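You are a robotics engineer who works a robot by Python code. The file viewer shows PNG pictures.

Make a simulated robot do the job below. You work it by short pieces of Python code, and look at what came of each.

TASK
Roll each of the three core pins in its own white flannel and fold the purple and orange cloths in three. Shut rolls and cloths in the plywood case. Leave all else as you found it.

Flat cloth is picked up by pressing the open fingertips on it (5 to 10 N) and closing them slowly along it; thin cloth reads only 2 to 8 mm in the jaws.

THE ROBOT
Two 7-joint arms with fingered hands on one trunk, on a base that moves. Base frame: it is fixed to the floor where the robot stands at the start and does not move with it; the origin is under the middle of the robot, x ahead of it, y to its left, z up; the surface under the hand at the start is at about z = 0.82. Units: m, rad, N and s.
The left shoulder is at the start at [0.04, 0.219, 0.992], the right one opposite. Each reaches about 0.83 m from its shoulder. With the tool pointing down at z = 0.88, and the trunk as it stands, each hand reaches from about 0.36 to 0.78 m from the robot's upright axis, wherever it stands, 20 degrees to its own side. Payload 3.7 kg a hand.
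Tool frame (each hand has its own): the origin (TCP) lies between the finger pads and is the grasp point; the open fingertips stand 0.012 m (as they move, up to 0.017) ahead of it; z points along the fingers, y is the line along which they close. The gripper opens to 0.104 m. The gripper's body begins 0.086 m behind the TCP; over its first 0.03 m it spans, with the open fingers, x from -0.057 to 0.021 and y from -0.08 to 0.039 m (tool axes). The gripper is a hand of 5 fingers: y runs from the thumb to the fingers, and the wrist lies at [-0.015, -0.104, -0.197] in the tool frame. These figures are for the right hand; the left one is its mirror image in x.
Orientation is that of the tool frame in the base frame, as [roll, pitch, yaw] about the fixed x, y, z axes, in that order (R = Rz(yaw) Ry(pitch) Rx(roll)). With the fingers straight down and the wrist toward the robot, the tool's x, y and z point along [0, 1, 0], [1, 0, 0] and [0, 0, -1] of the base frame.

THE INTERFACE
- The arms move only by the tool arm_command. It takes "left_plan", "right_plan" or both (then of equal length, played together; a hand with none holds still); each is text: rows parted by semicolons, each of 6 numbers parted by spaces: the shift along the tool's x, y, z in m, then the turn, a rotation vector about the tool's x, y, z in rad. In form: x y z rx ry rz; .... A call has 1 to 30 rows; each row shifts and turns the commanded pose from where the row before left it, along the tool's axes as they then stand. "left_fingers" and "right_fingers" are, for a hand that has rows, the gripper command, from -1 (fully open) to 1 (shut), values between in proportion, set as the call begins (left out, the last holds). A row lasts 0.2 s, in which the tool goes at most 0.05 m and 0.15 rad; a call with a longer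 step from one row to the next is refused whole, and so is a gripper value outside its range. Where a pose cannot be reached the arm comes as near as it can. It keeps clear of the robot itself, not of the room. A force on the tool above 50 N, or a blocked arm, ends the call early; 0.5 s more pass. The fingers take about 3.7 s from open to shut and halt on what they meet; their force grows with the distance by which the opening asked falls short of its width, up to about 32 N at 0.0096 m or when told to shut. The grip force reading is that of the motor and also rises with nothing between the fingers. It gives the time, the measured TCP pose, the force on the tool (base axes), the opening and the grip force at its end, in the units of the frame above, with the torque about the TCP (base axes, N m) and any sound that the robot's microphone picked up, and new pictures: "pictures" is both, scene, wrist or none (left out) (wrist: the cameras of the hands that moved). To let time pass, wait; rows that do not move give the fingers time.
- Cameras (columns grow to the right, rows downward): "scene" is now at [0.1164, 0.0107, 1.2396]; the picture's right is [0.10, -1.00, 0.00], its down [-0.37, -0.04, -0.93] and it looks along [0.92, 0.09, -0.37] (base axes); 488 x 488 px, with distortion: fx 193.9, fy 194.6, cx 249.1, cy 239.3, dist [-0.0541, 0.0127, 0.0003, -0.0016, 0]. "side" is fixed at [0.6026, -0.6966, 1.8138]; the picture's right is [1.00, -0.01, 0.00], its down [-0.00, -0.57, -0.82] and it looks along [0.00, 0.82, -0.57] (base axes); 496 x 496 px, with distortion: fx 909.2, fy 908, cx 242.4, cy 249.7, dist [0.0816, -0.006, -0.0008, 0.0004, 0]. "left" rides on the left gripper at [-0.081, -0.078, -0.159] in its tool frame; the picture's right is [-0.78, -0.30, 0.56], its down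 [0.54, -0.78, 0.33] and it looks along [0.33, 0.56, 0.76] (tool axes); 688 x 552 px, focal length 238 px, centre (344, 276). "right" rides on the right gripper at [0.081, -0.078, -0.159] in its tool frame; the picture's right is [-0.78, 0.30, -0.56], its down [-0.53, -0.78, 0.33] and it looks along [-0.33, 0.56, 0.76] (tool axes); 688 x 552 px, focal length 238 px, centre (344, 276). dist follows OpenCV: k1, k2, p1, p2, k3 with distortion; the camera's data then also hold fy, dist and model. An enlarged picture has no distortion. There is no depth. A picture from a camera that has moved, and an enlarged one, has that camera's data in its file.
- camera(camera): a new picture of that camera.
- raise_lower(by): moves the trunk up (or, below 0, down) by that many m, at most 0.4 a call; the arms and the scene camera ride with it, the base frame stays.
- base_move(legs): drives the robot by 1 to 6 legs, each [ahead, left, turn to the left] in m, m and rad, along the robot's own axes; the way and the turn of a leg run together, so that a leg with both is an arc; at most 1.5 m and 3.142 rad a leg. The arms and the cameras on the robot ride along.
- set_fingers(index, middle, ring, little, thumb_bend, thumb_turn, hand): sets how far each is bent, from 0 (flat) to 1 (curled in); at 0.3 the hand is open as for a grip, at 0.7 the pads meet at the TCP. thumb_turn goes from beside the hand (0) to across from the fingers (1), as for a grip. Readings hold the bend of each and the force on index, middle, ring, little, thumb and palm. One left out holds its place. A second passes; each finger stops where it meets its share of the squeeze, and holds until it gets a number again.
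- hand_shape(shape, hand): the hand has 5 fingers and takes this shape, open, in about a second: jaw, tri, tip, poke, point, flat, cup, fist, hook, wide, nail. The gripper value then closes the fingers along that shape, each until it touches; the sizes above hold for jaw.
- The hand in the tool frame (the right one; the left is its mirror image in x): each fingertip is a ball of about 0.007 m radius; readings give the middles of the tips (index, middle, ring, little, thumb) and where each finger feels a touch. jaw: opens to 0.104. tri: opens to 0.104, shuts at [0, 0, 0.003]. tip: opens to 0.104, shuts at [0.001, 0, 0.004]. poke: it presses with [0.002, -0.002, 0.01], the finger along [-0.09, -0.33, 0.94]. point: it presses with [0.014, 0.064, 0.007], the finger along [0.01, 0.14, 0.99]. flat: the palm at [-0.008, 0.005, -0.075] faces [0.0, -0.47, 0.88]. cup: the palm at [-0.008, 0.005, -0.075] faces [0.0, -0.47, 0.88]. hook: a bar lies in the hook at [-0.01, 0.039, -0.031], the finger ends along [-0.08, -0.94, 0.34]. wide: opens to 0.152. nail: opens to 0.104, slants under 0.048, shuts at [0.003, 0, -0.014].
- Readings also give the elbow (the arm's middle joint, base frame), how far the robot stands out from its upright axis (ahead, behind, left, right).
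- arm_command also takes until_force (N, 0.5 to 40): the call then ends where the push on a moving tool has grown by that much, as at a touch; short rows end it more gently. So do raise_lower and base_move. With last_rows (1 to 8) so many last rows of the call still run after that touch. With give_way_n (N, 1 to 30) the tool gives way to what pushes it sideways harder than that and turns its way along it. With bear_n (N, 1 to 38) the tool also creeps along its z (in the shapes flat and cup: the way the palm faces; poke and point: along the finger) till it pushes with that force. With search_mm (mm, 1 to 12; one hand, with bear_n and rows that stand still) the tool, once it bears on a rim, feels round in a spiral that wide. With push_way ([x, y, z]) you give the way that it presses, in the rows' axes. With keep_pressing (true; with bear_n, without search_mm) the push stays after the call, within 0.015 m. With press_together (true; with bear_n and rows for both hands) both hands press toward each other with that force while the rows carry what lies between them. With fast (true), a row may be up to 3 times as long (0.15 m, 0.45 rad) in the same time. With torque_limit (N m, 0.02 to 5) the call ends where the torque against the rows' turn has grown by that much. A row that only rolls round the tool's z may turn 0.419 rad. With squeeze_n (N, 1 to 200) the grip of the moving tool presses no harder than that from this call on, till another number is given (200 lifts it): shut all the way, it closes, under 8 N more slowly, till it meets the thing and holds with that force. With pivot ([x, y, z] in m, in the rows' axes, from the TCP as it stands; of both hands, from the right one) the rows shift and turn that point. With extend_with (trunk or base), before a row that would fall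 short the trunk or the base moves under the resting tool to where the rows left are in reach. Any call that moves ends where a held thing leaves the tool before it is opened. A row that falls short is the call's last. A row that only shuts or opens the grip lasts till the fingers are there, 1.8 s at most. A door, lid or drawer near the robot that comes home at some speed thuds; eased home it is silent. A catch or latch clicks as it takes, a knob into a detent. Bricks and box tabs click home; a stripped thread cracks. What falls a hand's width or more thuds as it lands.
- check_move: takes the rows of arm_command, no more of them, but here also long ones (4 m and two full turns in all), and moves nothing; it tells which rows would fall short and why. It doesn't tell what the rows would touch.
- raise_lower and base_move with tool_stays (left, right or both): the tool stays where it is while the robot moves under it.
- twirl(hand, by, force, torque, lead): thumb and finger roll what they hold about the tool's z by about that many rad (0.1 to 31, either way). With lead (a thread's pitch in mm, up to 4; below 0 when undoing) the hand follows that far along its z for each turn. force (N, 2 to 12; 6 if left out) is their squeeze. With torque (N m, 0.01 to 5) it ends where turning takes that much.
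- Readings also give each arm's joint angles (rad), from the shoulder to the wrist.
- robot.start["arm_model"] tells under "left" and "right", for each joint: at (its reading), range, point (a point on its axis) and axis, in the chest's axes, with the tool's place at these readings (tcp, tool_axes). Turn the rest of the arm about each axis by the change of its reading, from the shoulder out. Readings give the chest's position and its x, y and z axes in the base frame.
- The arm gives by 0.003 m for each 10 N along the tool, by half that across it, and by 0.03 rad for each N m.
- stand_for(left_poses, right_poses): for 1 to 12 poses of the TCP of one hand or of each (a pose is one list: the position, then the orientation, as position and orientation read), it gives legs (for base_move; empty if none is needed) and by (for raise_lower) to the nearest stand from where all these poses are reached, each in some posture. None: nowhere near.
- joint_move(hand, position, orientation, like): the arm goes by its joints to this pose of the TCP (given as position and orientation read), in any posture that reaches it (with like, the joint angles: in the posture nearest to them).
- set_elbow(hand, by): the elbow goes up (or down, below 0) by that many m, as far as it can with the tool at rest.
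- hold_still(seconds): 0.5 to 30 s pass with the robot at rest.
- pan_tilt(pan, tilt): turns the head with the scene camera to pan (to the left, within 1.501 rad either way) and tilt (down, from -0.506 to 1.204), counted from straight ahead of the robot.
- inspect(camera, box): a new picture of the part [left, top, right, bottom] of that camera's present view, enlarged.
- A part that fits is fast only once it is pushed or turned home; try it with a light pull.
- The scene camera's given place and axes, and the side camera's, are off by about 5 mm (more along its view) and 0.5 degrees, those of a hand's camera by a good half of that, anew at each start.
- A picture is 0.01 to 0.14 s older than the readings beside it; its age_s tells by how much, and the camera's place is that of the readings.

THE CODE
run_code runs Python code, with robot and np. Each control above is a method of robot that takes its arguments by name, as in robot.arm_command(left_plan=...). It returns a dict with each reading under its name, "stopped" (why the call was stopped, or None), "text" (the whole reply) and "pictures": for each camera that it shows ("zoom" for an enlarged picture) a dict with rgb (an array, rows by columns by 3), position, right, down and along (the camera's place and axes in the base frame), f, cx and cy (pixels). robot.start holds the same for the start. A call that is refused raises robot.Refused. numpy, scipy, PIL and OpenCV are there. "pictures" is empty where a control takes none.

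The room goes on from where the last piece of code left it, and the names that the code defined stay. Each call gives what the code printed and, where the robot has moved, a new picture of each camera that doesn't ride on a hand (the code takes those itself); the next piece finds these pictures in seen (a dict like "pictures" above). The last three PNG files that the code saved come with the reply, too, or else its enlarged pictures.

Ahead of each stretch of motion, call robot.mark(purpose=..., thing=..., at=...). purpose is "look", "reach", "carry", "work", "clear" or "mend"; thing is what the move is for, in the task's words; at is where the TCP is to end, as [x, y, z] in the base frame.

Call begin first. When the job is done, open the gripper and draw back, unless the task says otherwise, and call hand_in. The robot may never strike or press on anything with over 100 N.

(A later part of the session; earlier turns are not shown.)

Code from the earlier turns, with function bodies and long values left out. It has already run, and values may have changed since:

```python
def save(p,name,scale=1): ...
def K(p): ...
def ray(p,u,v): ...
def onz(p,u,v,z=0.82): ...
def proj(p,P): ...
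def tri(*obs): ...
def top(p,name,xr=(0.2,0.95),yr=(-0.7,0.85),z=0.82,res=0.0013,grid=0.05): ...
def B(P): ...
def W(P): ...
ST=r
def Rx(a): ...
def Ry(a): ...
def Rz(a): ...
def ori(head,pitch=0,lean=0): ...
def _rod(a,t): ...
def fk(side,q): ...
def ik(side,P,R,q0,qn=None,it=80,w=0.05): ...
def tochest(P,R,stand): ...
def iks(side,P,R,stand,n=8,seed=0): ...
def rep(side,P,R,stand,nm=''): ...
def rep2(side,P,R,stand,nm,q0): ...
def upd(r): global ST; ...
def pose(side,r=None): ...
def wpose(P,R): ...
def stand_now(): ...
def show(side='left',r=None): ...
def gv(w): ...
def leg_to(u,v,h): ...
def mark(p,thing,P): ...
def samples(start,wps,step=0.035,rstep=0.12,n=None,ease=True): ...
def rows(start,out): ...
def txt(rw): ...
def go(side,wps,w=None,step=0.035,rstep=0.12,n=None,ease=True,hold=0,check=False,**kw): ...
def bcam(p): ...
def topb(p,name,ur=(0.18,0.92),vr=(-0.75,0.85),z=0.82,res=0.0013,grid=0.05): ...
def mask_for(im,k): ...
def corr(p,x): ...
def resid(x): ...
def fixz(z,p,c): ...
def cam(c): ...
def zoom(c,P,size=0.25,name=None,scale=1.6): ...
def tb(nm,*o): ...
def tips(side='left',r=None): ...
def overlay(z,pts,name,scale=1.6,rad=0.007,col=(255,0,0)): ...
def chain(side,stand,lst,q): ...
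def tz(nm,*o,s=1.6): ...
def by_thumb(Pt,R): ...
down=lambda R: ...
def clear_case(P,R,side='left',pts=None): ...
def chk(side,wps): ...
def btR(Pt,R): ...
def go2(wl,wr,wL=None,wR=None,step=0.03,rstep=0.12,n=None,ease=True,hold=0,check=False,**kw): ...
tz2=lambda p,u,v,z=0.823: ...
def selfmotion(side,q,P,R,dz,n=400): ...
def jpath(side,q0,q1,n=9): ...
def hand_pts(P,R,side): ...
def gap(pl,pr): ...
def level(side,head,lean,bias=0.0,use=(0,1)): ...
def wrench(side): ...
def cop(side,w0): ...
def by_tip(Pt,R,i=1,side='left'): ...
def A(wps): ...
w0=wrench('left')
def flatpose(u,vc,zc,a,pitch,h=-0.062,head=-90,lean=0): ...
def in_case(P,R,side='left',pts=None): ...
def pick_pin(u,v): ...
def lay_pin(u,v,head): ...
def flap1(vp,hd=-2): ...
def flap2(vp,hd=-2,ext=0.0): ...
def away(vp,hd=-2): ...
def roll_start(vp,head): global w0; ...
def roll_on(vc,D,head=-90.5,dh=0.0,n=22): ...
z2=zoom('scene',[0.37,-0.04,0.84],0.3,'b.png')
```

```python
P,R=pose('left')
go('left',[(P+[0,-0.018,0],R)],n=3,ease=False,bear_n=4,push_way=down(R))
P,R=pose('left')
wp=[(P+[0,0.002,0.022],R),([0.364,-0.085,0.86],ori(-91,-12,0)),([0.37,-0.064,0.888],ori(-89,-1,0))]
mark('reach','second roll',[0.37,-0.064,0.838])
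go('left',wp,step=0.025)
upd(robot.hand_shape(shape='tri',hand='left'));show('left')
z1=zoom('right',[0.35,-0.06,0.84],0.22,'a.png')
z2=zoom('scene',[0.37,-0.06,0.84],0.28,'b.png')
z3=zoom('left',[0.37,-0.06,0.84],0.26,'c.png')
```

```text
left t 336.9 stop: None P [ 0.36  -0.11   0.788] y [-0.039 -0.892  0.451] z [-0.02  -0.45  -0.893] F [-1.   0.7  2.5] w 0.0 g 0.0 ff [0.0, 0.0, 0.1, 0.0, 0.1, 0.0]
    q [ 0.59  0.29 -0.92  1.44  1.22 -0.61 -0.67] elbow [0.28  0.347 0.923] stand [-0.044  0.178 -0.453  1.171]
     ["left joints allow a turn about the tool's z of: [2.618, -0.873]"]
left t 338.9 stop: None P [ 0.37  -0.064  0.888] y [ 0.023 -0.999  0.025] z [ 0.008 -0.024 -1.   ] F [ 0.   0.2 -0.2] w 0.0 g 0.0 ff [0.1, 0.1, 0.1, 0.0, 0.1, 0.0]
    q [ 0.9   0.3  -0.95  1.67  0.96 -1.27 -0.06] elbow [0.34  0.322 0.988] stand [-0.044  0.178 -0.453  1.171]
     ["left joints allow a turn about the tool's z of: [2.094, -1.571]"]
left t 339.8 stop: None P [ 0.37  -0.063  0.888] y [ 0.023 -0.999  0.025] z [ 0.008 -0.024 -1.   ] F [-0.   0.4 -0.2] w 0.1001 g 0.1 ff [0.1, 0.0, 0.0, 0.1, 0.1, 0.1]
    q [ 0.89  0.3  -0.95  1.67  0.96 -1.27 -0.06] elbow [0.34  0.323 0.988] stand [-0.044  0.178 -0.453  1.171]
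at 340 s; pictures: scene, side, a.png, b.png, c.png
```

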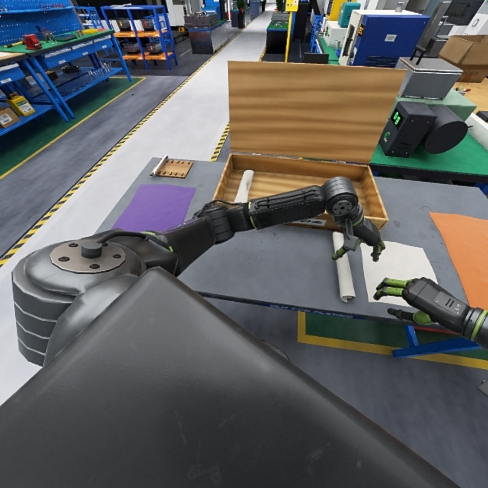

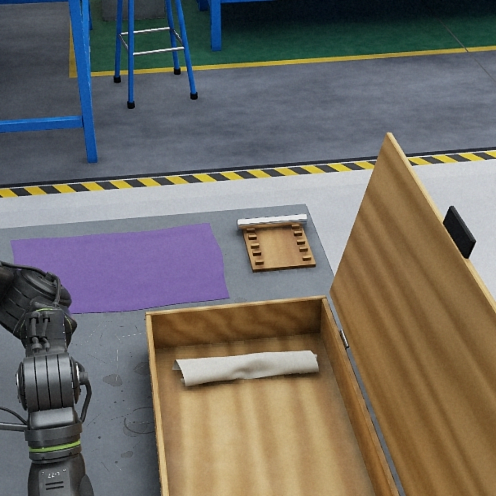

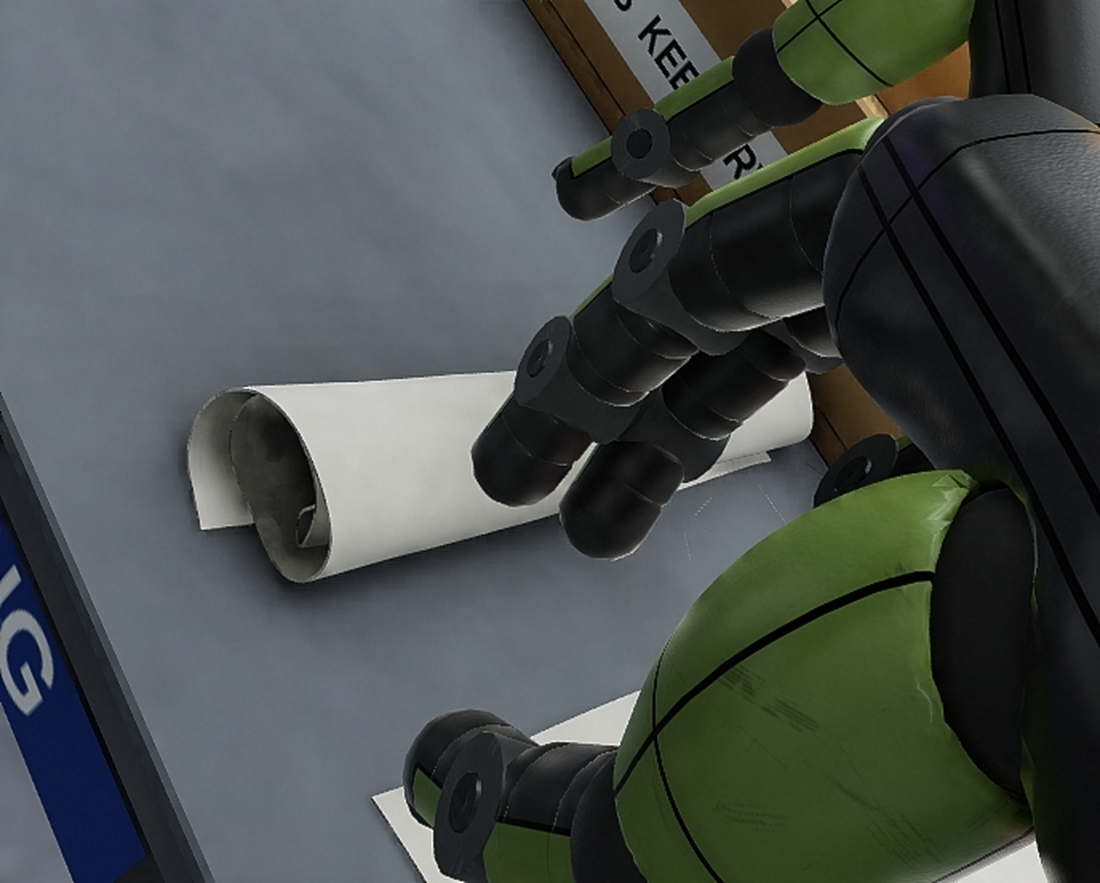

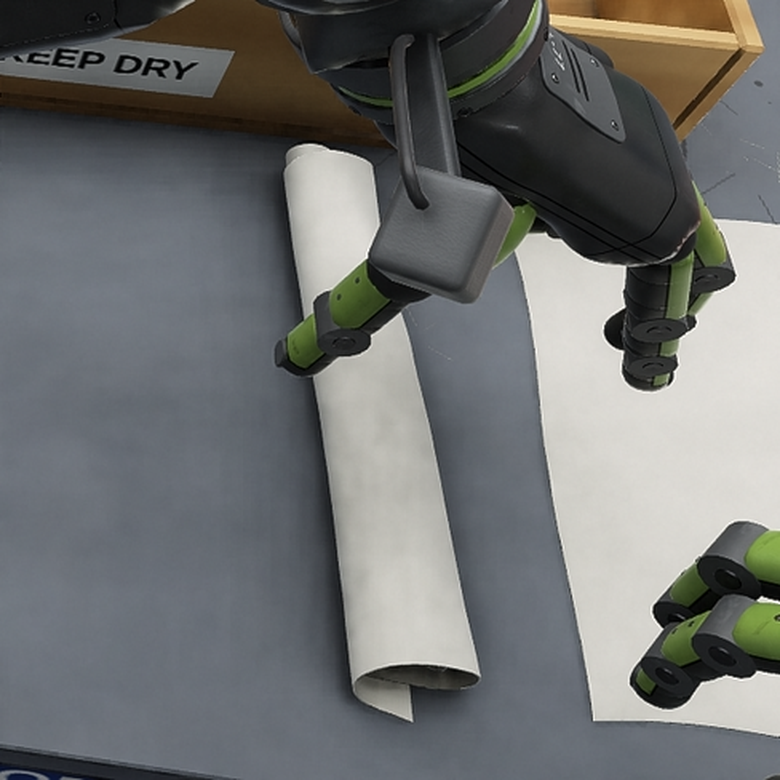

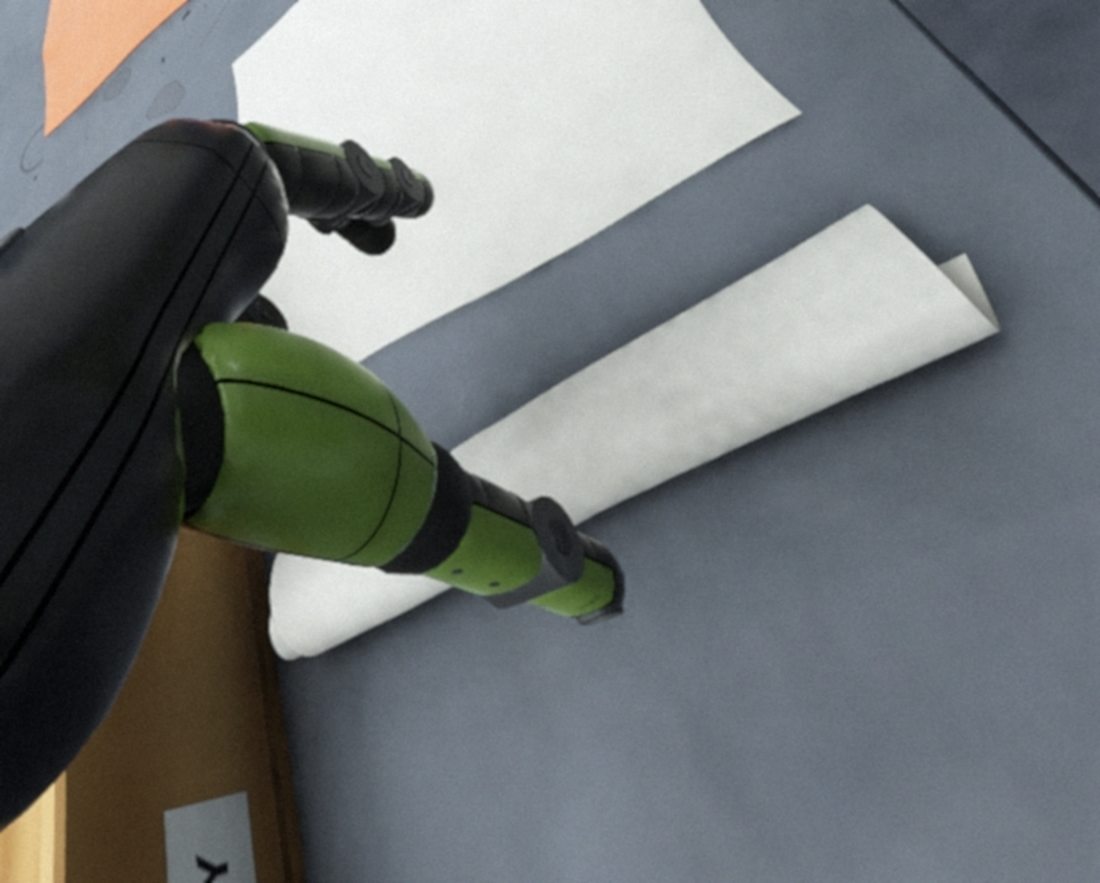

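```python
M={}
for nm,(x,y),zz in [('bn',(345,620),0.838),('fn',(468,620),0.838),('bm',(318,420),0.838),('fm',(428,420),0.838),('bf',(290,225),0.838),('en',(415,665),0.852),('ef',(312,145),0.848)]:
    M[nm]=B(onz(z2,x/1.6,y/1.6,zz));print(nm,M[nm].round(3))
```

```text
bn [ 0.277 -0.035  0.838]
fn [ 0.284 -0.077  0.838]
bm [ 0.355 -0.035  0.838]
fm [ 0.361 -0.075  0.838]
bf [ 0.444 -0.033  0.838]
en [ 0.259 -0.05   0.852]
ef [ 0.479 -0.042  0.848]
at 340 s; pictures: none, as the robot has not moved
```

```python
def grip_roll(u,v,head):
    Rg=ori(head,-1,0)
    go('left',[([u,v,0.864],Rg),([u,v,0.846],Rg)],w=0.06,n=8)
    go('left',[([u,v,0.833],Rg)],n=3,ease=False,until_force=2.5)
    P,_=pose('left')
    go('left',[([u,v+0.003,P[2]+0.001],Rg)],n=3,ease=False,hold=8,w=0.0,squeeze_n=14)
    print(np.array(ST['left_fingertips']).round(4))
    assert ST['left_grasp_force']>10
    go('left',[([u,v+0.007,0.868],Rg)],n=4,ease=False)
    print(wrench('left'))
grip_roll(0.371,-0.054,-89.5)
z1=zoom('right',[0.35,-0.05,0.86],0.22,'a.png')
z3=zoom('left',[0.37,-0.05,0.86],0.24,'c.png')
```

```text
left t 341.8 stop: None P [ 0.371 -0.055  0.846] y [ 0.005 -1.     0.014] z [-0.005 -0.014 -1.   ] F [-0.2  0.1  0.1] w 0.0604 g 0.1 ff [0.0, 0.0, 0.0, 0.1, 0.0, 0.1]
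    q [ 0.83  0.32 -0.97  1.63  0.95 -1.2  -0.14] elbow [0.331 0.335 0.973] stand [-0.044  0.178 -0.453  1.171]
     ["left joints allow a turn about the tool's z of: [1.92, -1.745]"]
left t 343.1 stop: stopped in row 3 (left hand): the force on the tool changed by as much as was asked; the commanded pose now lies on the row's line, as far along as the tool got P [ 0.371 -0.054  0.837] y [ 0.005 -1.     0.022] z [ 0.004 -0.022 -1.   ] F [-0.  -0.2  0.9] w 0.0604 g 0.0 ff [0.0, 0.0, 0.1, 0.0, 0.7, 0.0]
    q [ 0.81  0.32 -0.97  1.62  0.94 -1.17 -0.15] elbow [0.328 0.337 0.969] stand [-0.044  0.178 -0.453  1.171]
     ["left joints allow a turn about the tool's z of: [1.92, -1.745]", "stopped in row 3 (left hand): the force on the tool changed by as much as was asked; the commanded pose now lies on the row's line, as far along as the tool got"]
left t 345.9 stop: None P [ 0.371 -0.05   0.839] y [ 0.014 -1.     0.021] z [-0.005 -0.021 -1.   ] F [-0.4 -0.6  2.7] w 0.0118 g 14.2 ff [0.4, 0.0, 0.0, 0.0, 1.0, 0.0]
    q [ 0.81  0.34 -0.96  1.64  0.94 -1.18 -0.14] elbow [0.328 0.341 0.969] stand [-0.044  0.178 -0.453  1.171]
     ["left joints allow a turn about the tool's z of: [1.92, -1.745]"]
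[[-0.01   0.011  0.005]
 [ 0.008  0.013  0.005]
 [ 0.025 -0.007 -0.061]
 [ 0.036 -0.008 -0.066]
 [ 0.001 -0.023  0.004]]
left t 347.1 stop: None P [ 0.371 -0.047  0.867] y [ 0.01  -1.     0.013] z [-0.002 -0.013 -1.   ] F [-0.2  0.1 -4.2] w 0.0056 g 14.1 ff [0.0, 0.1, 0.0, 0.0, 0.0, 0.0]
    q [ 0.85  0.34 -0.95  1.69  0.97 -1.25 -0.1 ] elbow [0.337 0.339 0.98 ] stand [-0.044  0.178 -0.453  1.171]
     ["left joints allow a turn about the tool's z of: [2.618, -1.571]"]
(array([-0.183,  0.128, -4.2  ]), array([-0.037, -0.045,  0.02 ]))
at 348 s; pictures: scene, side, a.png, c.png
```

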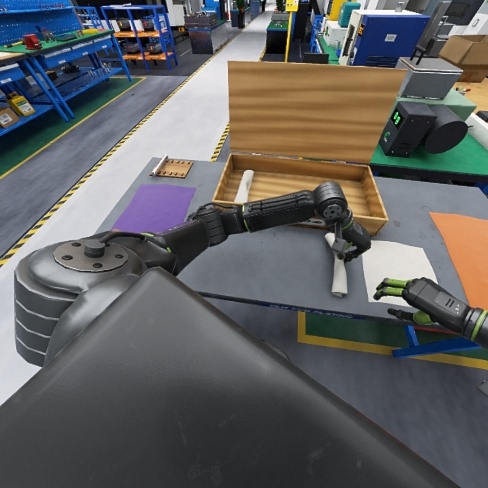

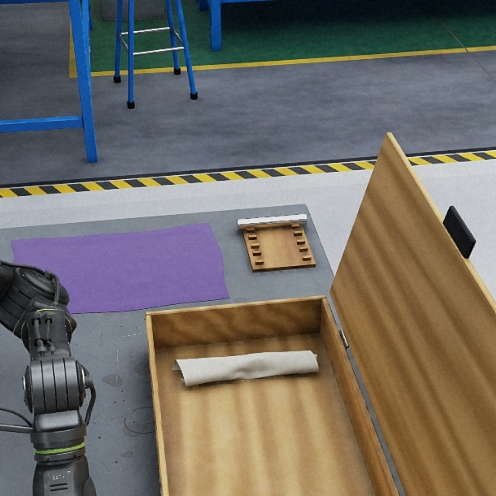

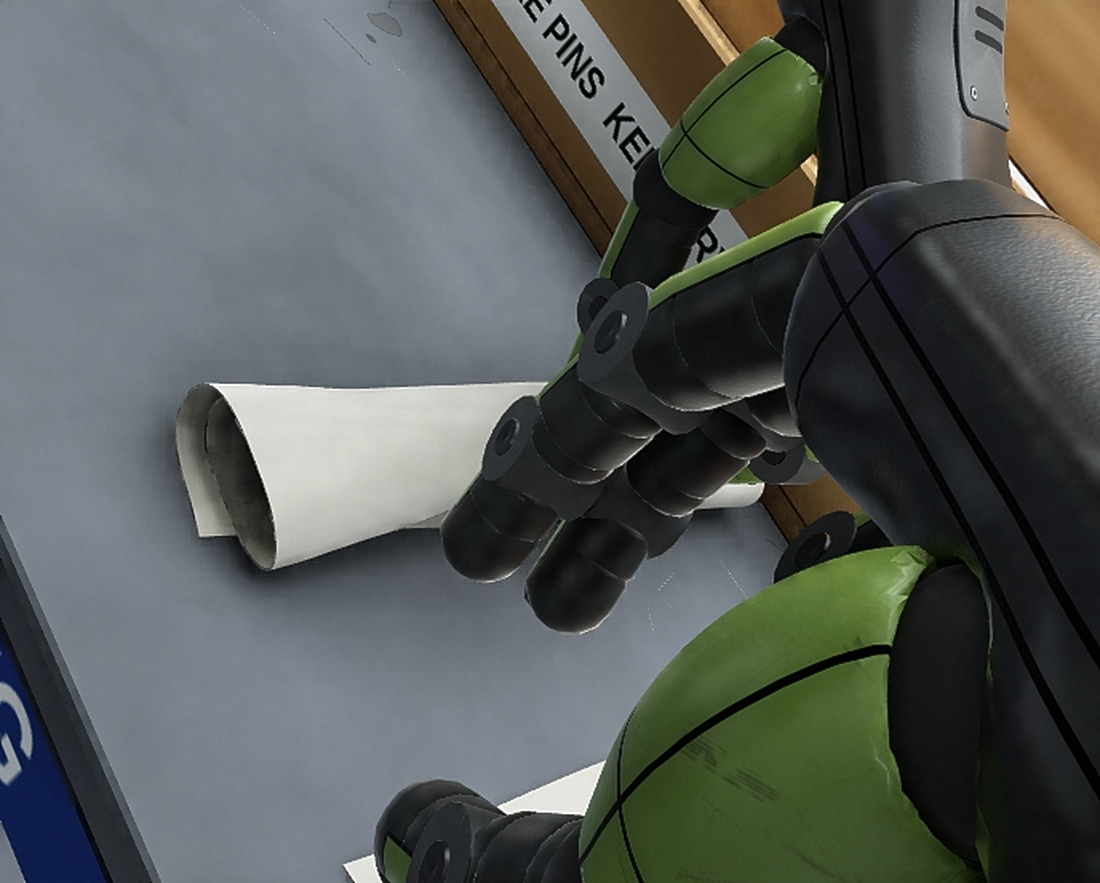

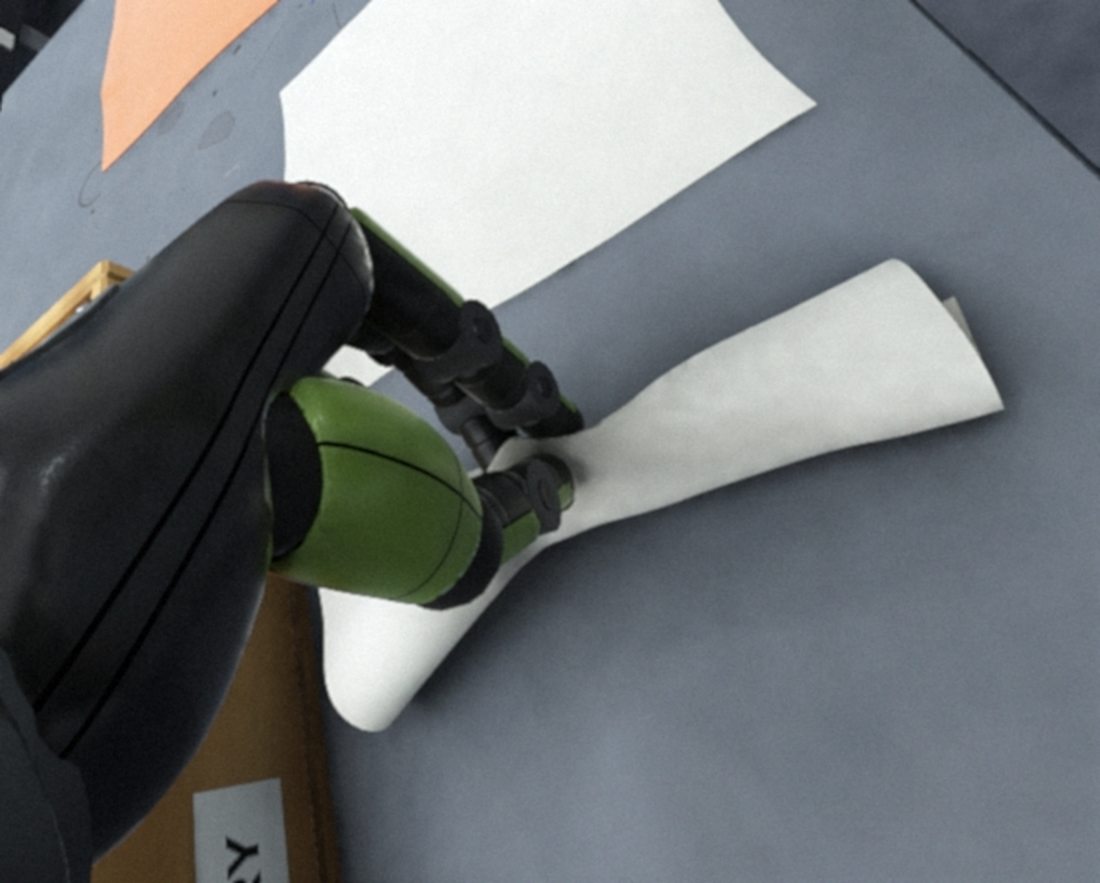

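```python
Rg=ori(-89.5,-1,0)
mark('mend','second roll',[0.371,-0.05,0.836])
go('left',[([0.371,-0.047,0.852],Rg)],n=4,ease=False,until_force=3.5)
go('left',[],hold=5,w=0.06)
z1=zoom('right',[0.35,-0.05,0.84],0.22,'a.png')
z2=zoom('scene',[0.37,-0.05,0.84],0.28,'b.png')
z3=zoom('left',[0.37,-0.05,0.84],0.24,'c.png')
```

```text
left t 349.7 stop: stopped in row 4 (left hand): the force on the tool changed by as much as was asked; the commanded pose now lies on the row's line, as far along as the tool got P [ 0.371 -0.047  0.86 ] y [ 0.009 -1.     0.013] z [-0.002 -0.013 -1.   ] F [-0.2  0.2  0.4] w 0.0001 g 14.0 ff [0.0, 0.0, 0.1, 0.1, 0.0, 0.1]
    q [ 0.84  0.34 -0.95  1.68  0.96 -1.23 -0.11] elbow [0.335 0.34  0.977] stand [-0.044  0.178 -0.453  1.171]
     ["left joints allow a turn about the tool's z of: [2.618, -1.745]", "stopped in row 4 (left hand): the force on the tool changed by as much as was asked; the commanded pose now lies on the row's line, as far along as the tool got"]
left t 352.2 stop: None P [ 0.37  -0.047  0.86 ] y [ 0.009 -1.     0.013] z [-0.002 -0.013 -1.   ] F [-0.3  0.3 -0.3] w 0.0604 g 0.1 ff [0.0, 0.0, 0.1, 0.0, 0.0, 0.0]
    q [ 0.84  0.34 -0.95  1.68  0.96 -1.23 -0.11] elbow [0.334 0.34  0.977] stand [-0.044  0.178 -0.453  1.171]
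     ["left joints allow a turn about the tool's z of: [2.618, -1.745]"]
at 352 s; pictures: scene, side, a.png, b.png, c.png
```

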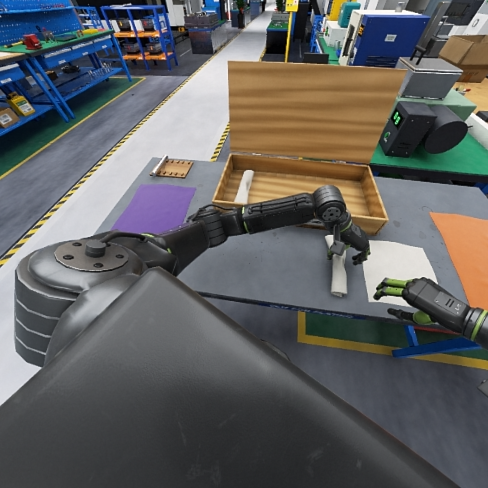

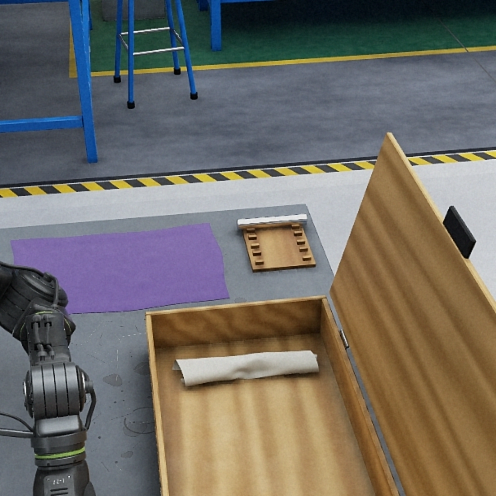

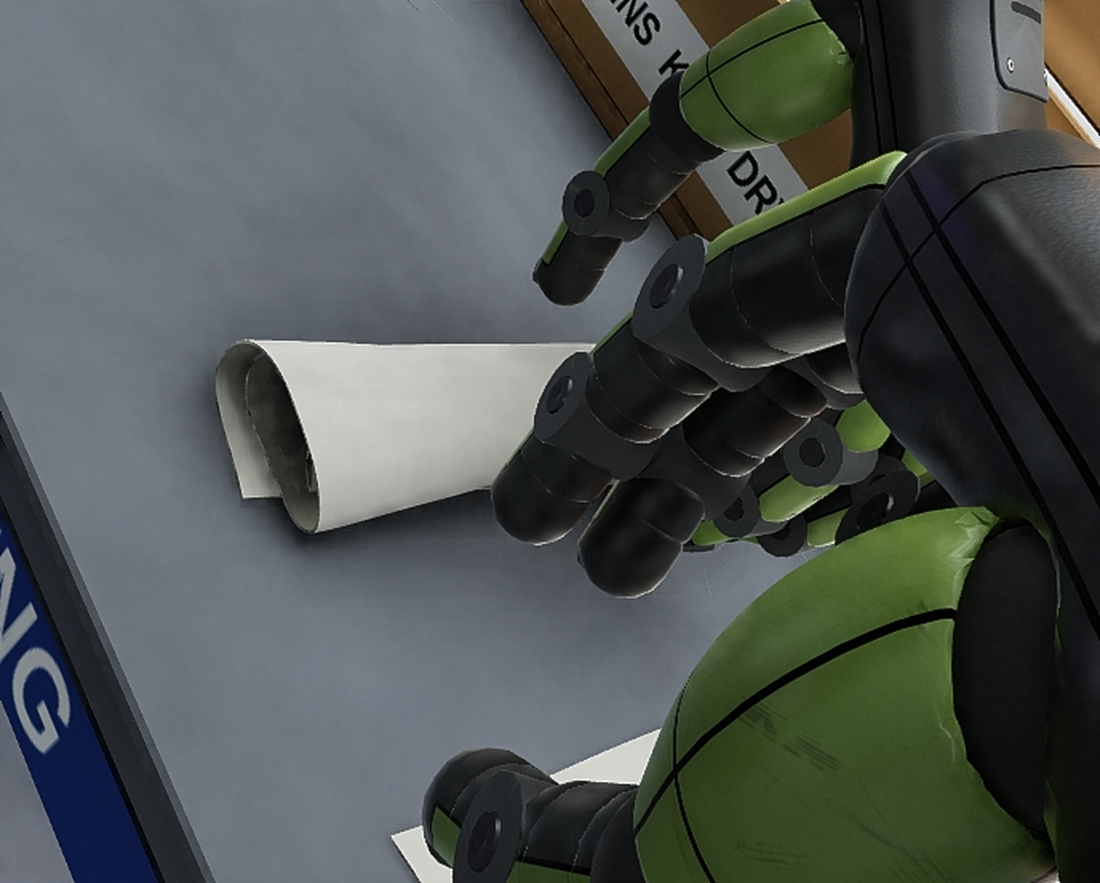

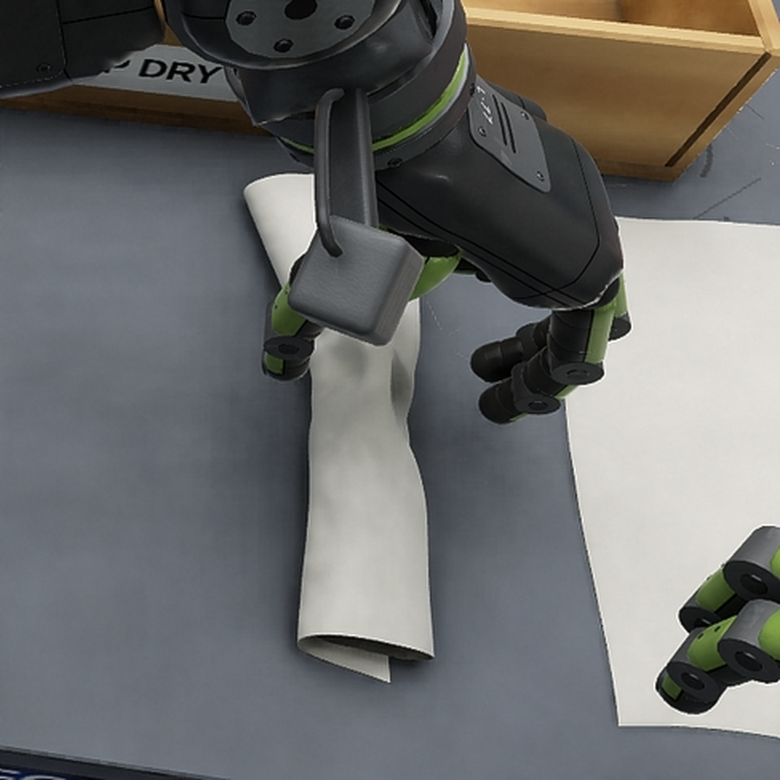

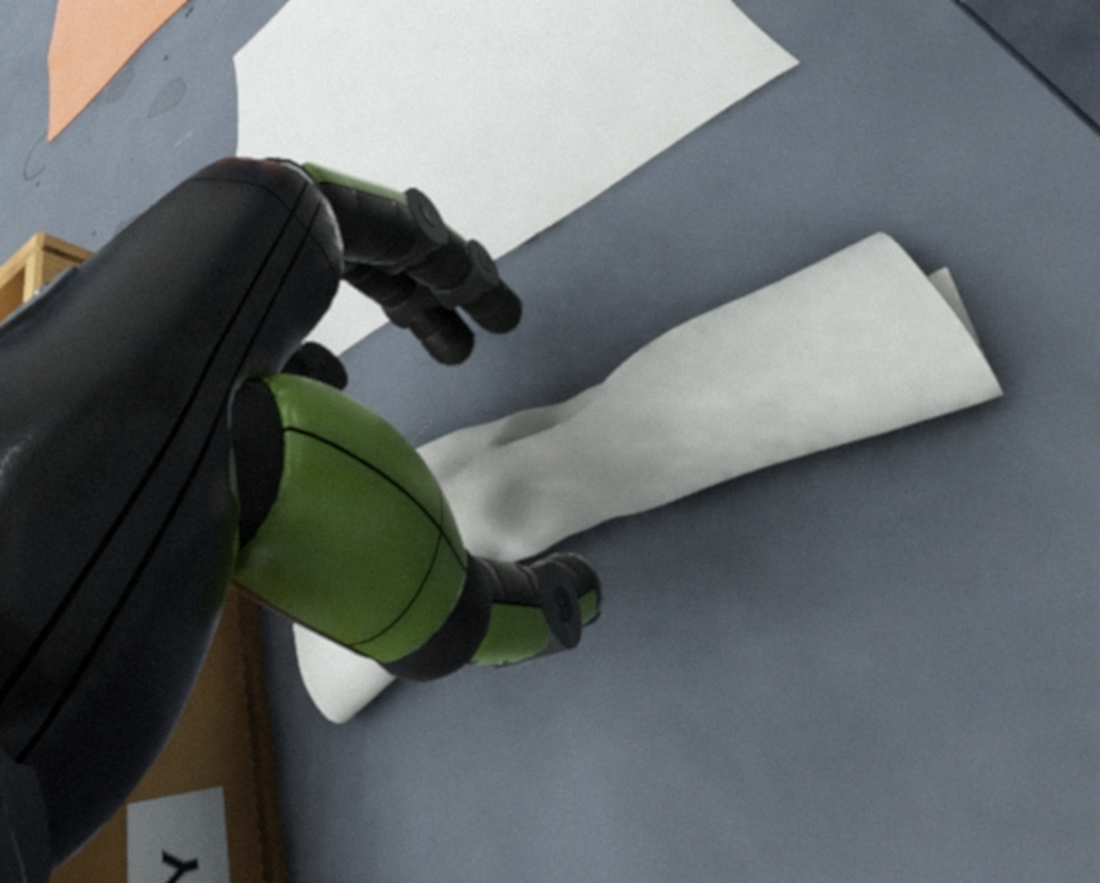

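```python
for nm,(x,y),zz in [('bn',(299,630),0.838),('fn',(434,655),0.835),('b',(306,520),0.838),('f',(427,520),0.838),('b',(310,430),0.838),('f',(410,430),0.838),('f',(420,340),0.835),('bf',(280,275),0.838),('bf',(245,190),0.838),('en',(365,636),0.848),('corner',(389,682),0.823)]:
    print(nm,B(onz(z2,x/1.6,y/1.6,zz)).round(3))
for nm,(x,y),zz in [('bn',(1002,393),0.838),('b',(760,470),0.838),('b',(600,522),0.838),('b',(520,560),0.838),('bf',(340,722),0.838),('f',(880,233),0.835),('f',(670,330),0.836),('f',(560,403),0.836),('f',(450,433),0.836)]:
    print('L',nm,B(onz(z3,x/1.6,y/1.6,zz)).round(3))
z1=zoom('right',[0.28,-0.05,0.835],0.08,'a.png')
z3=zoom('left',[0.46,-0.03,0.835],0.12,'c.png')
```

```text
bn [ 0.272 -0.011  0.838]
fn [ 0.271 -0.057  0.835]
b [ 0.314 -0.017  0.838]
f [ 0.32  -0.06   0.838]
b [ 0.351 -0.022  0.838]
f [ 0.356 -0.059  0.838]
f [ 0.399 -0.069  0.835]
bf [ 0.419 -0.017  0.838]
bf [ 0.46  -0.007  0.838]
en [ 0.269 -0.029  0.848]
corner [ 0.264 -0.046  0.823]
L bn [ 0.273 -0.013  0.838]
L b [ 0.324 -0.02   0.838]
L b [ 0.366 -0.026  0.838]
L b [ 0.391 -0.026  0.838]
L bf [ 0.462 -0.008  0.838]
L f [ 0.273 -0.058  0.835]
L f [ 0.328 -0.063  0.836]
L f [ 0.365 -0.061  0.836]
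L f [ 0.403 -0.071  0.836]
at 352 s; pictures: a.png, c.png
```

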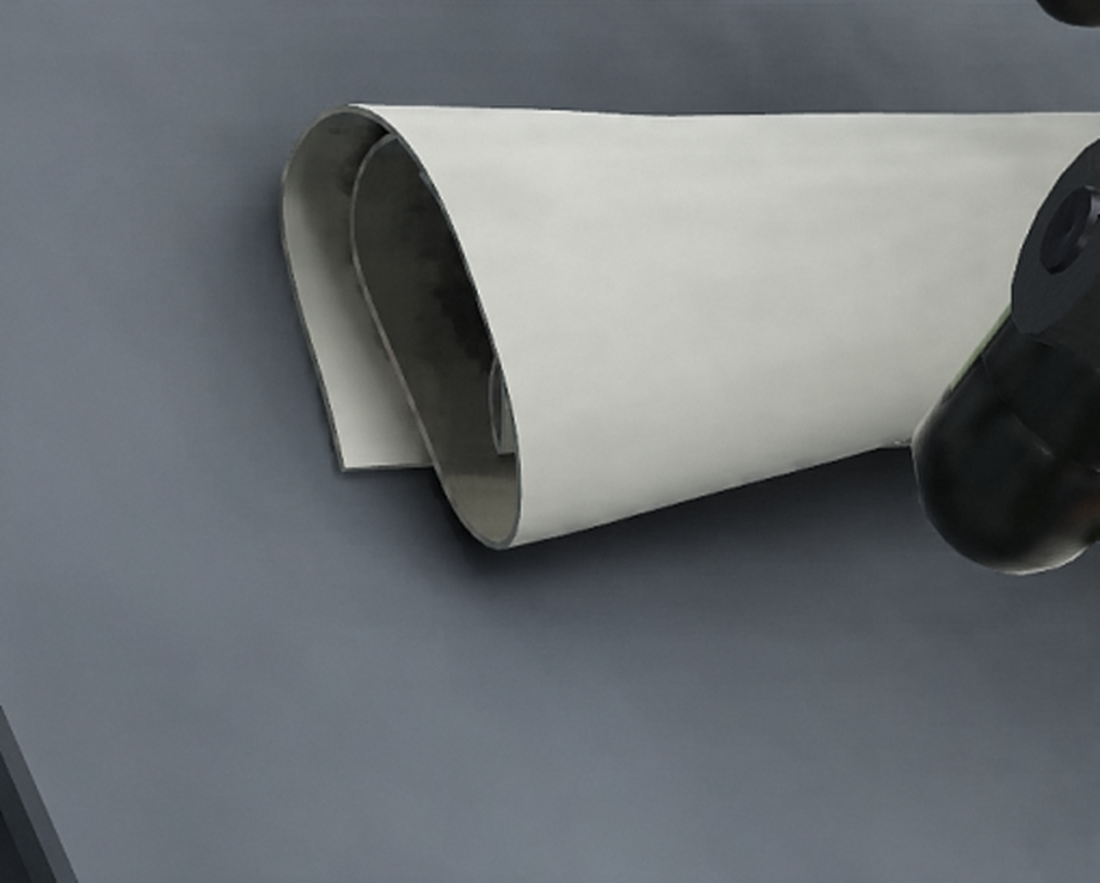

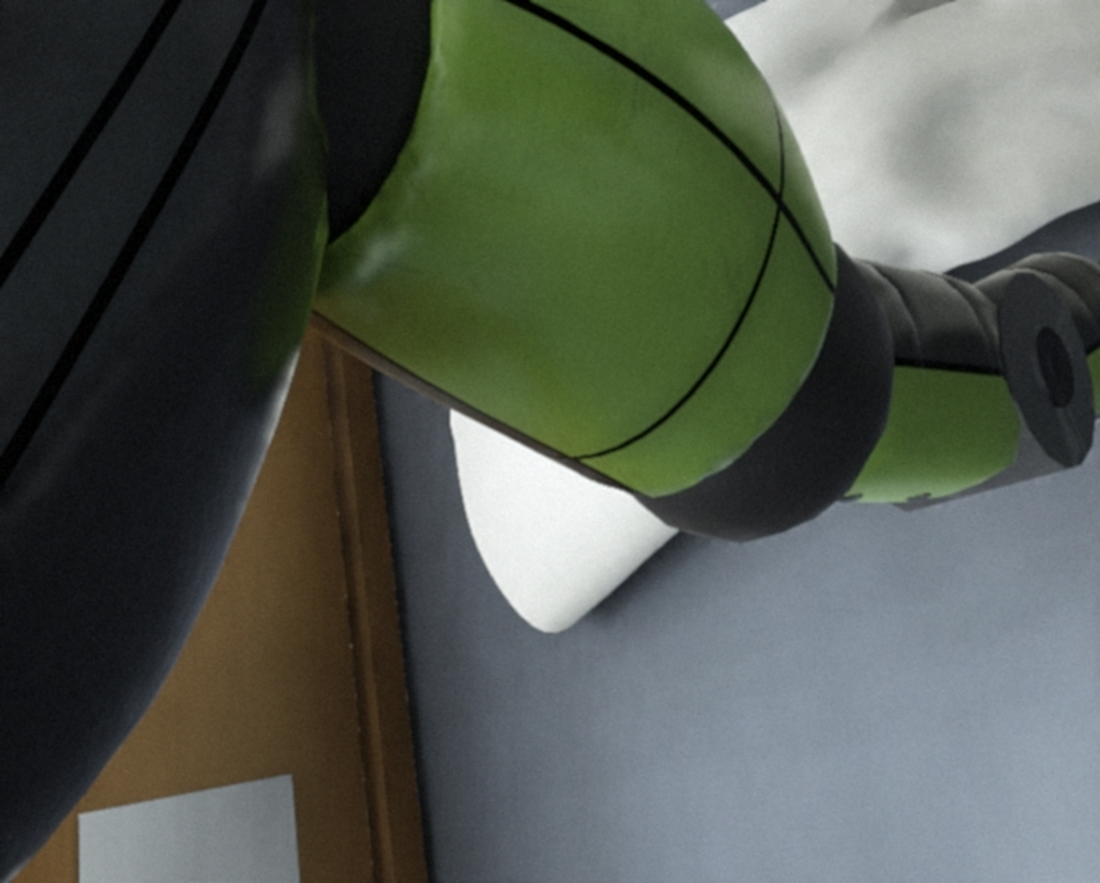

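```python
Rg=ori(-90.5,0,0)
go('left',[([0.371,-0.043,0.845],Rg)],n=3,ease=False)
go('left',[([0.371,-0.043,0.833],Rg)],n=3,ease=False,until_force=2.5)
go('left',[],hold=10,w=0.0,squeeze_n=14,bear_n=3)
print(np.array(ST['left_fingertips']).round(4),ST['left_touch'])
z2=zoom('scene',[0.37,-0.05,0.84],0.2,'b.png')
z3=zoom('left',[0.37,-0.05,0.84],0.2,'c.png')
```

```text
left t 353.2 stop: None P [ 0.371 -0.042  0.844] y [-0.012 -1.    -0.001] z [ 0.004  0.001 -1.   ] F [-0.1  0.2  0. ] w 0.0604 g 0.1 ff [0.0, 0.0, 0.0, 0.0, 0.1, 0.0]
    q [ 0.82  0.35 -0.96  1.66  0.96 -1.21 -0.16] elbow [0.331 0.344 0.973] stand [-0.044  0.178 -0.453  1.171]
     ["left joints allow a turn about the tool's z of: [2.618, -1.745]"]
left t 354.6 stop: stopped in row 3 (left hand): the force on the tool changed by as much as was asked; the commanded pose now lies on the row's line, as far along as the tool got P [ 0.371 -0.044  0.837] y [-0.012 -1.     0.002] z [ 0.004 -0.002 -1.   ] F [0.1 0.1 0.4] w 0.0598 g 0.2 ff [0.1, 0.5, 0.1, 0.1, 0.0, 0.0]
    q [ 0.81  0.35 -0.97  1.64  0.96 -1.2  -0.17] elbow [0.329 0.343 0.971] stand [-0.044  0.178 -0.453  1.171]
     ["left joints allow a turn about the tool's z of: [2.094, -1.745]", "stopped in row 3 (left hand): the force on the tool changed by as much as was asked; the commanded pose now lies on the row's line, as far along as the tool got"]
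left t 359.1 stop: None P [ 0.371 -0.043  0.837] y [-0.012 -1.     0.004] z [ 0.003 -0.004 -1.   ] F [-0.1 -0.2  2.5] w 0.0079 g 14.1 ff [5.0, 1.3, 0.0, 0.0, 0.9, 0.0]
    q [ 0.81  0.35 -0.97  1.64  0.96 -1.19 -0.17] elbow [0.329 0.344 0.971] stand [-0.044  0.178 -0.453  1.171]
     ["left joints allow a turn about the tool's z of: [2.094, -1.745]"]
[[-0.011  0.006  0.005]
 [ 0.009  0.009  0.005]
 [ 0.025 -0.004 -0.066]
 [ 0.037 -0.006 -0.072]
 [ 0.002 -0.027  0.004]] [[-0.0096, 0.0072, 0.0092], [0.0132, 0.0059, 0.0109], None, None, [0.0, -0.0202, 0.0029]]
at 361 s; pictures: scene, side, b.png, c.png
```

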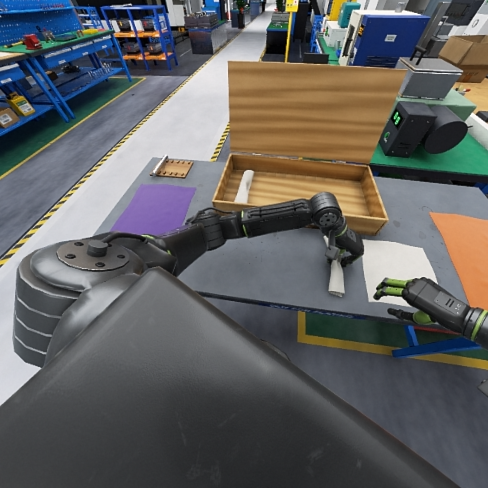

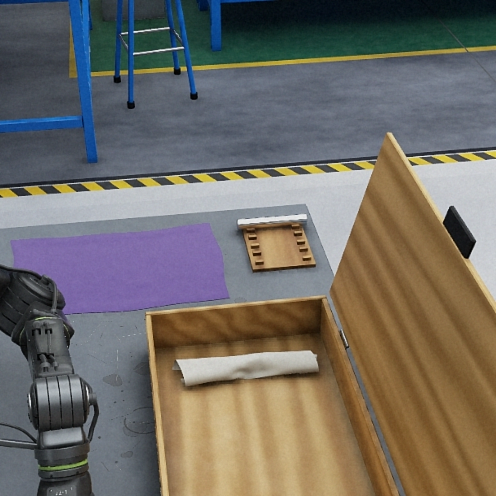

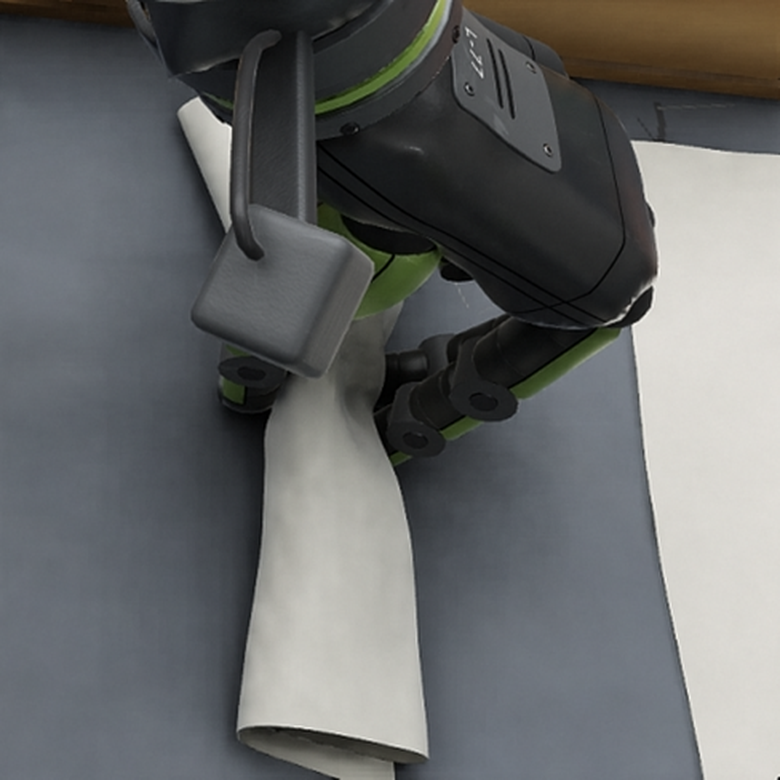

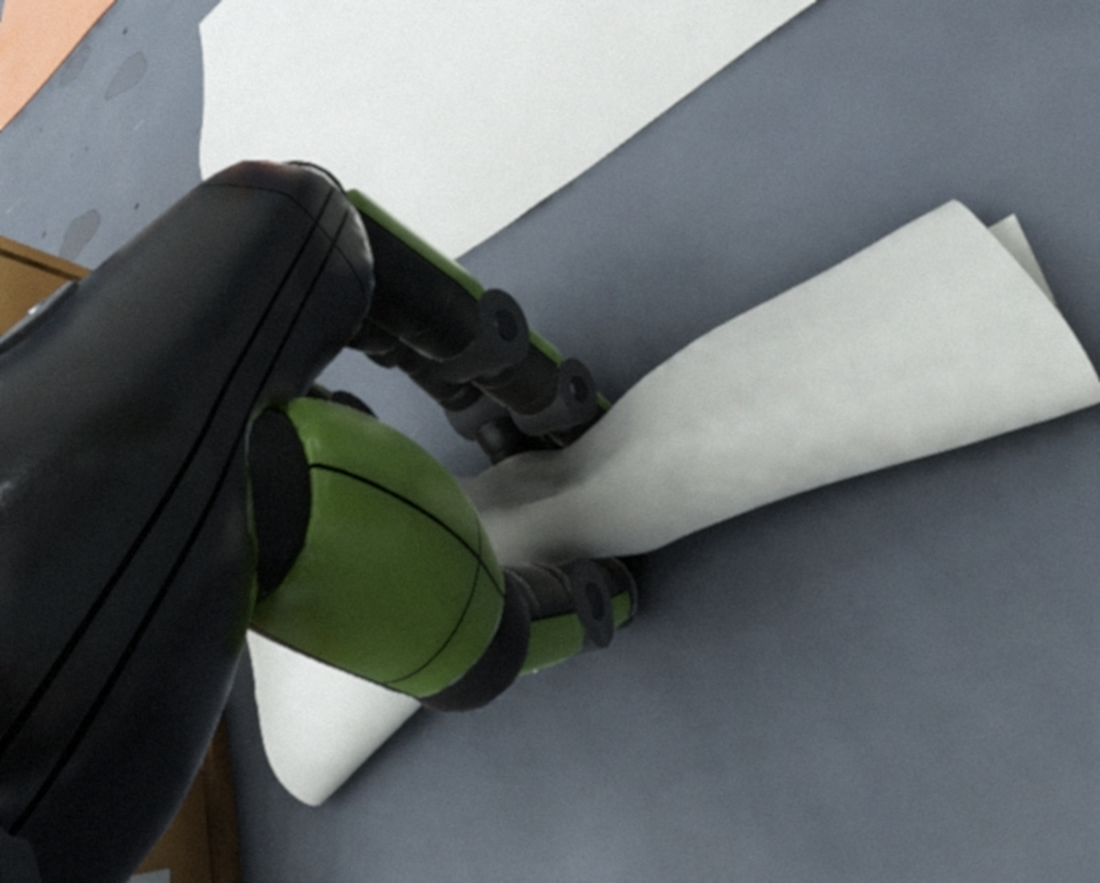

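```python
go('left',[([0.371,-0.043,0.866],Rg)],n=6,ease=False)
print(np.array(ST['left_fingertips']).round(4),ST['left_touch'],wrench('left'))
z1=zoom('right',[0.35,-0.04,0.85],0.22,'a.png')
z2=zoom('scene',[0.37,-0.04,0.86],0.26,'b.png')
z3=zoom('left',[0.37,-0.04,0.86],0.22,'c.png')
```

```text
left t 362.4 stop: None P [ 0.372 -0.043  0.865] y [-0.005 -1.     0.002] z [-0.    -0.002 -1.   ] F [-0.1  0.2 -4.3] w 0.0076 g 13.8 ff [1.6, 0.2, 0.1, 0.0, 0.9, 0.0]
    q [ 0.85  0.35 -0.95  1.68  0.98 -1.26 -0.13] elbow [0.337 0.341 0.98 ] stand [-0.044  0.178 -0.453  1.171]
     ["left joints allow a turn about the tool's z of: [2.618, -1.571]"]
[[-0.011  0.006  0.005]
 [ 0.009  0.009  0.005]
 [ 0.025 -0.004 -0.066]
 [ 0.037 -0.006 -0.072]
 [ 0.002 -0.027  0.004]] [[-0.0103, 0.0006, 0.0044], None, None, None, [0.0001, -0.0192, 0.0032]] (array([-0.07 ,  0.212, -4.3  ]), array([-0.086, -0.038,  0.03 ]))
at 363 s; pictures: scene, side, a.png, b.png, c.png
```

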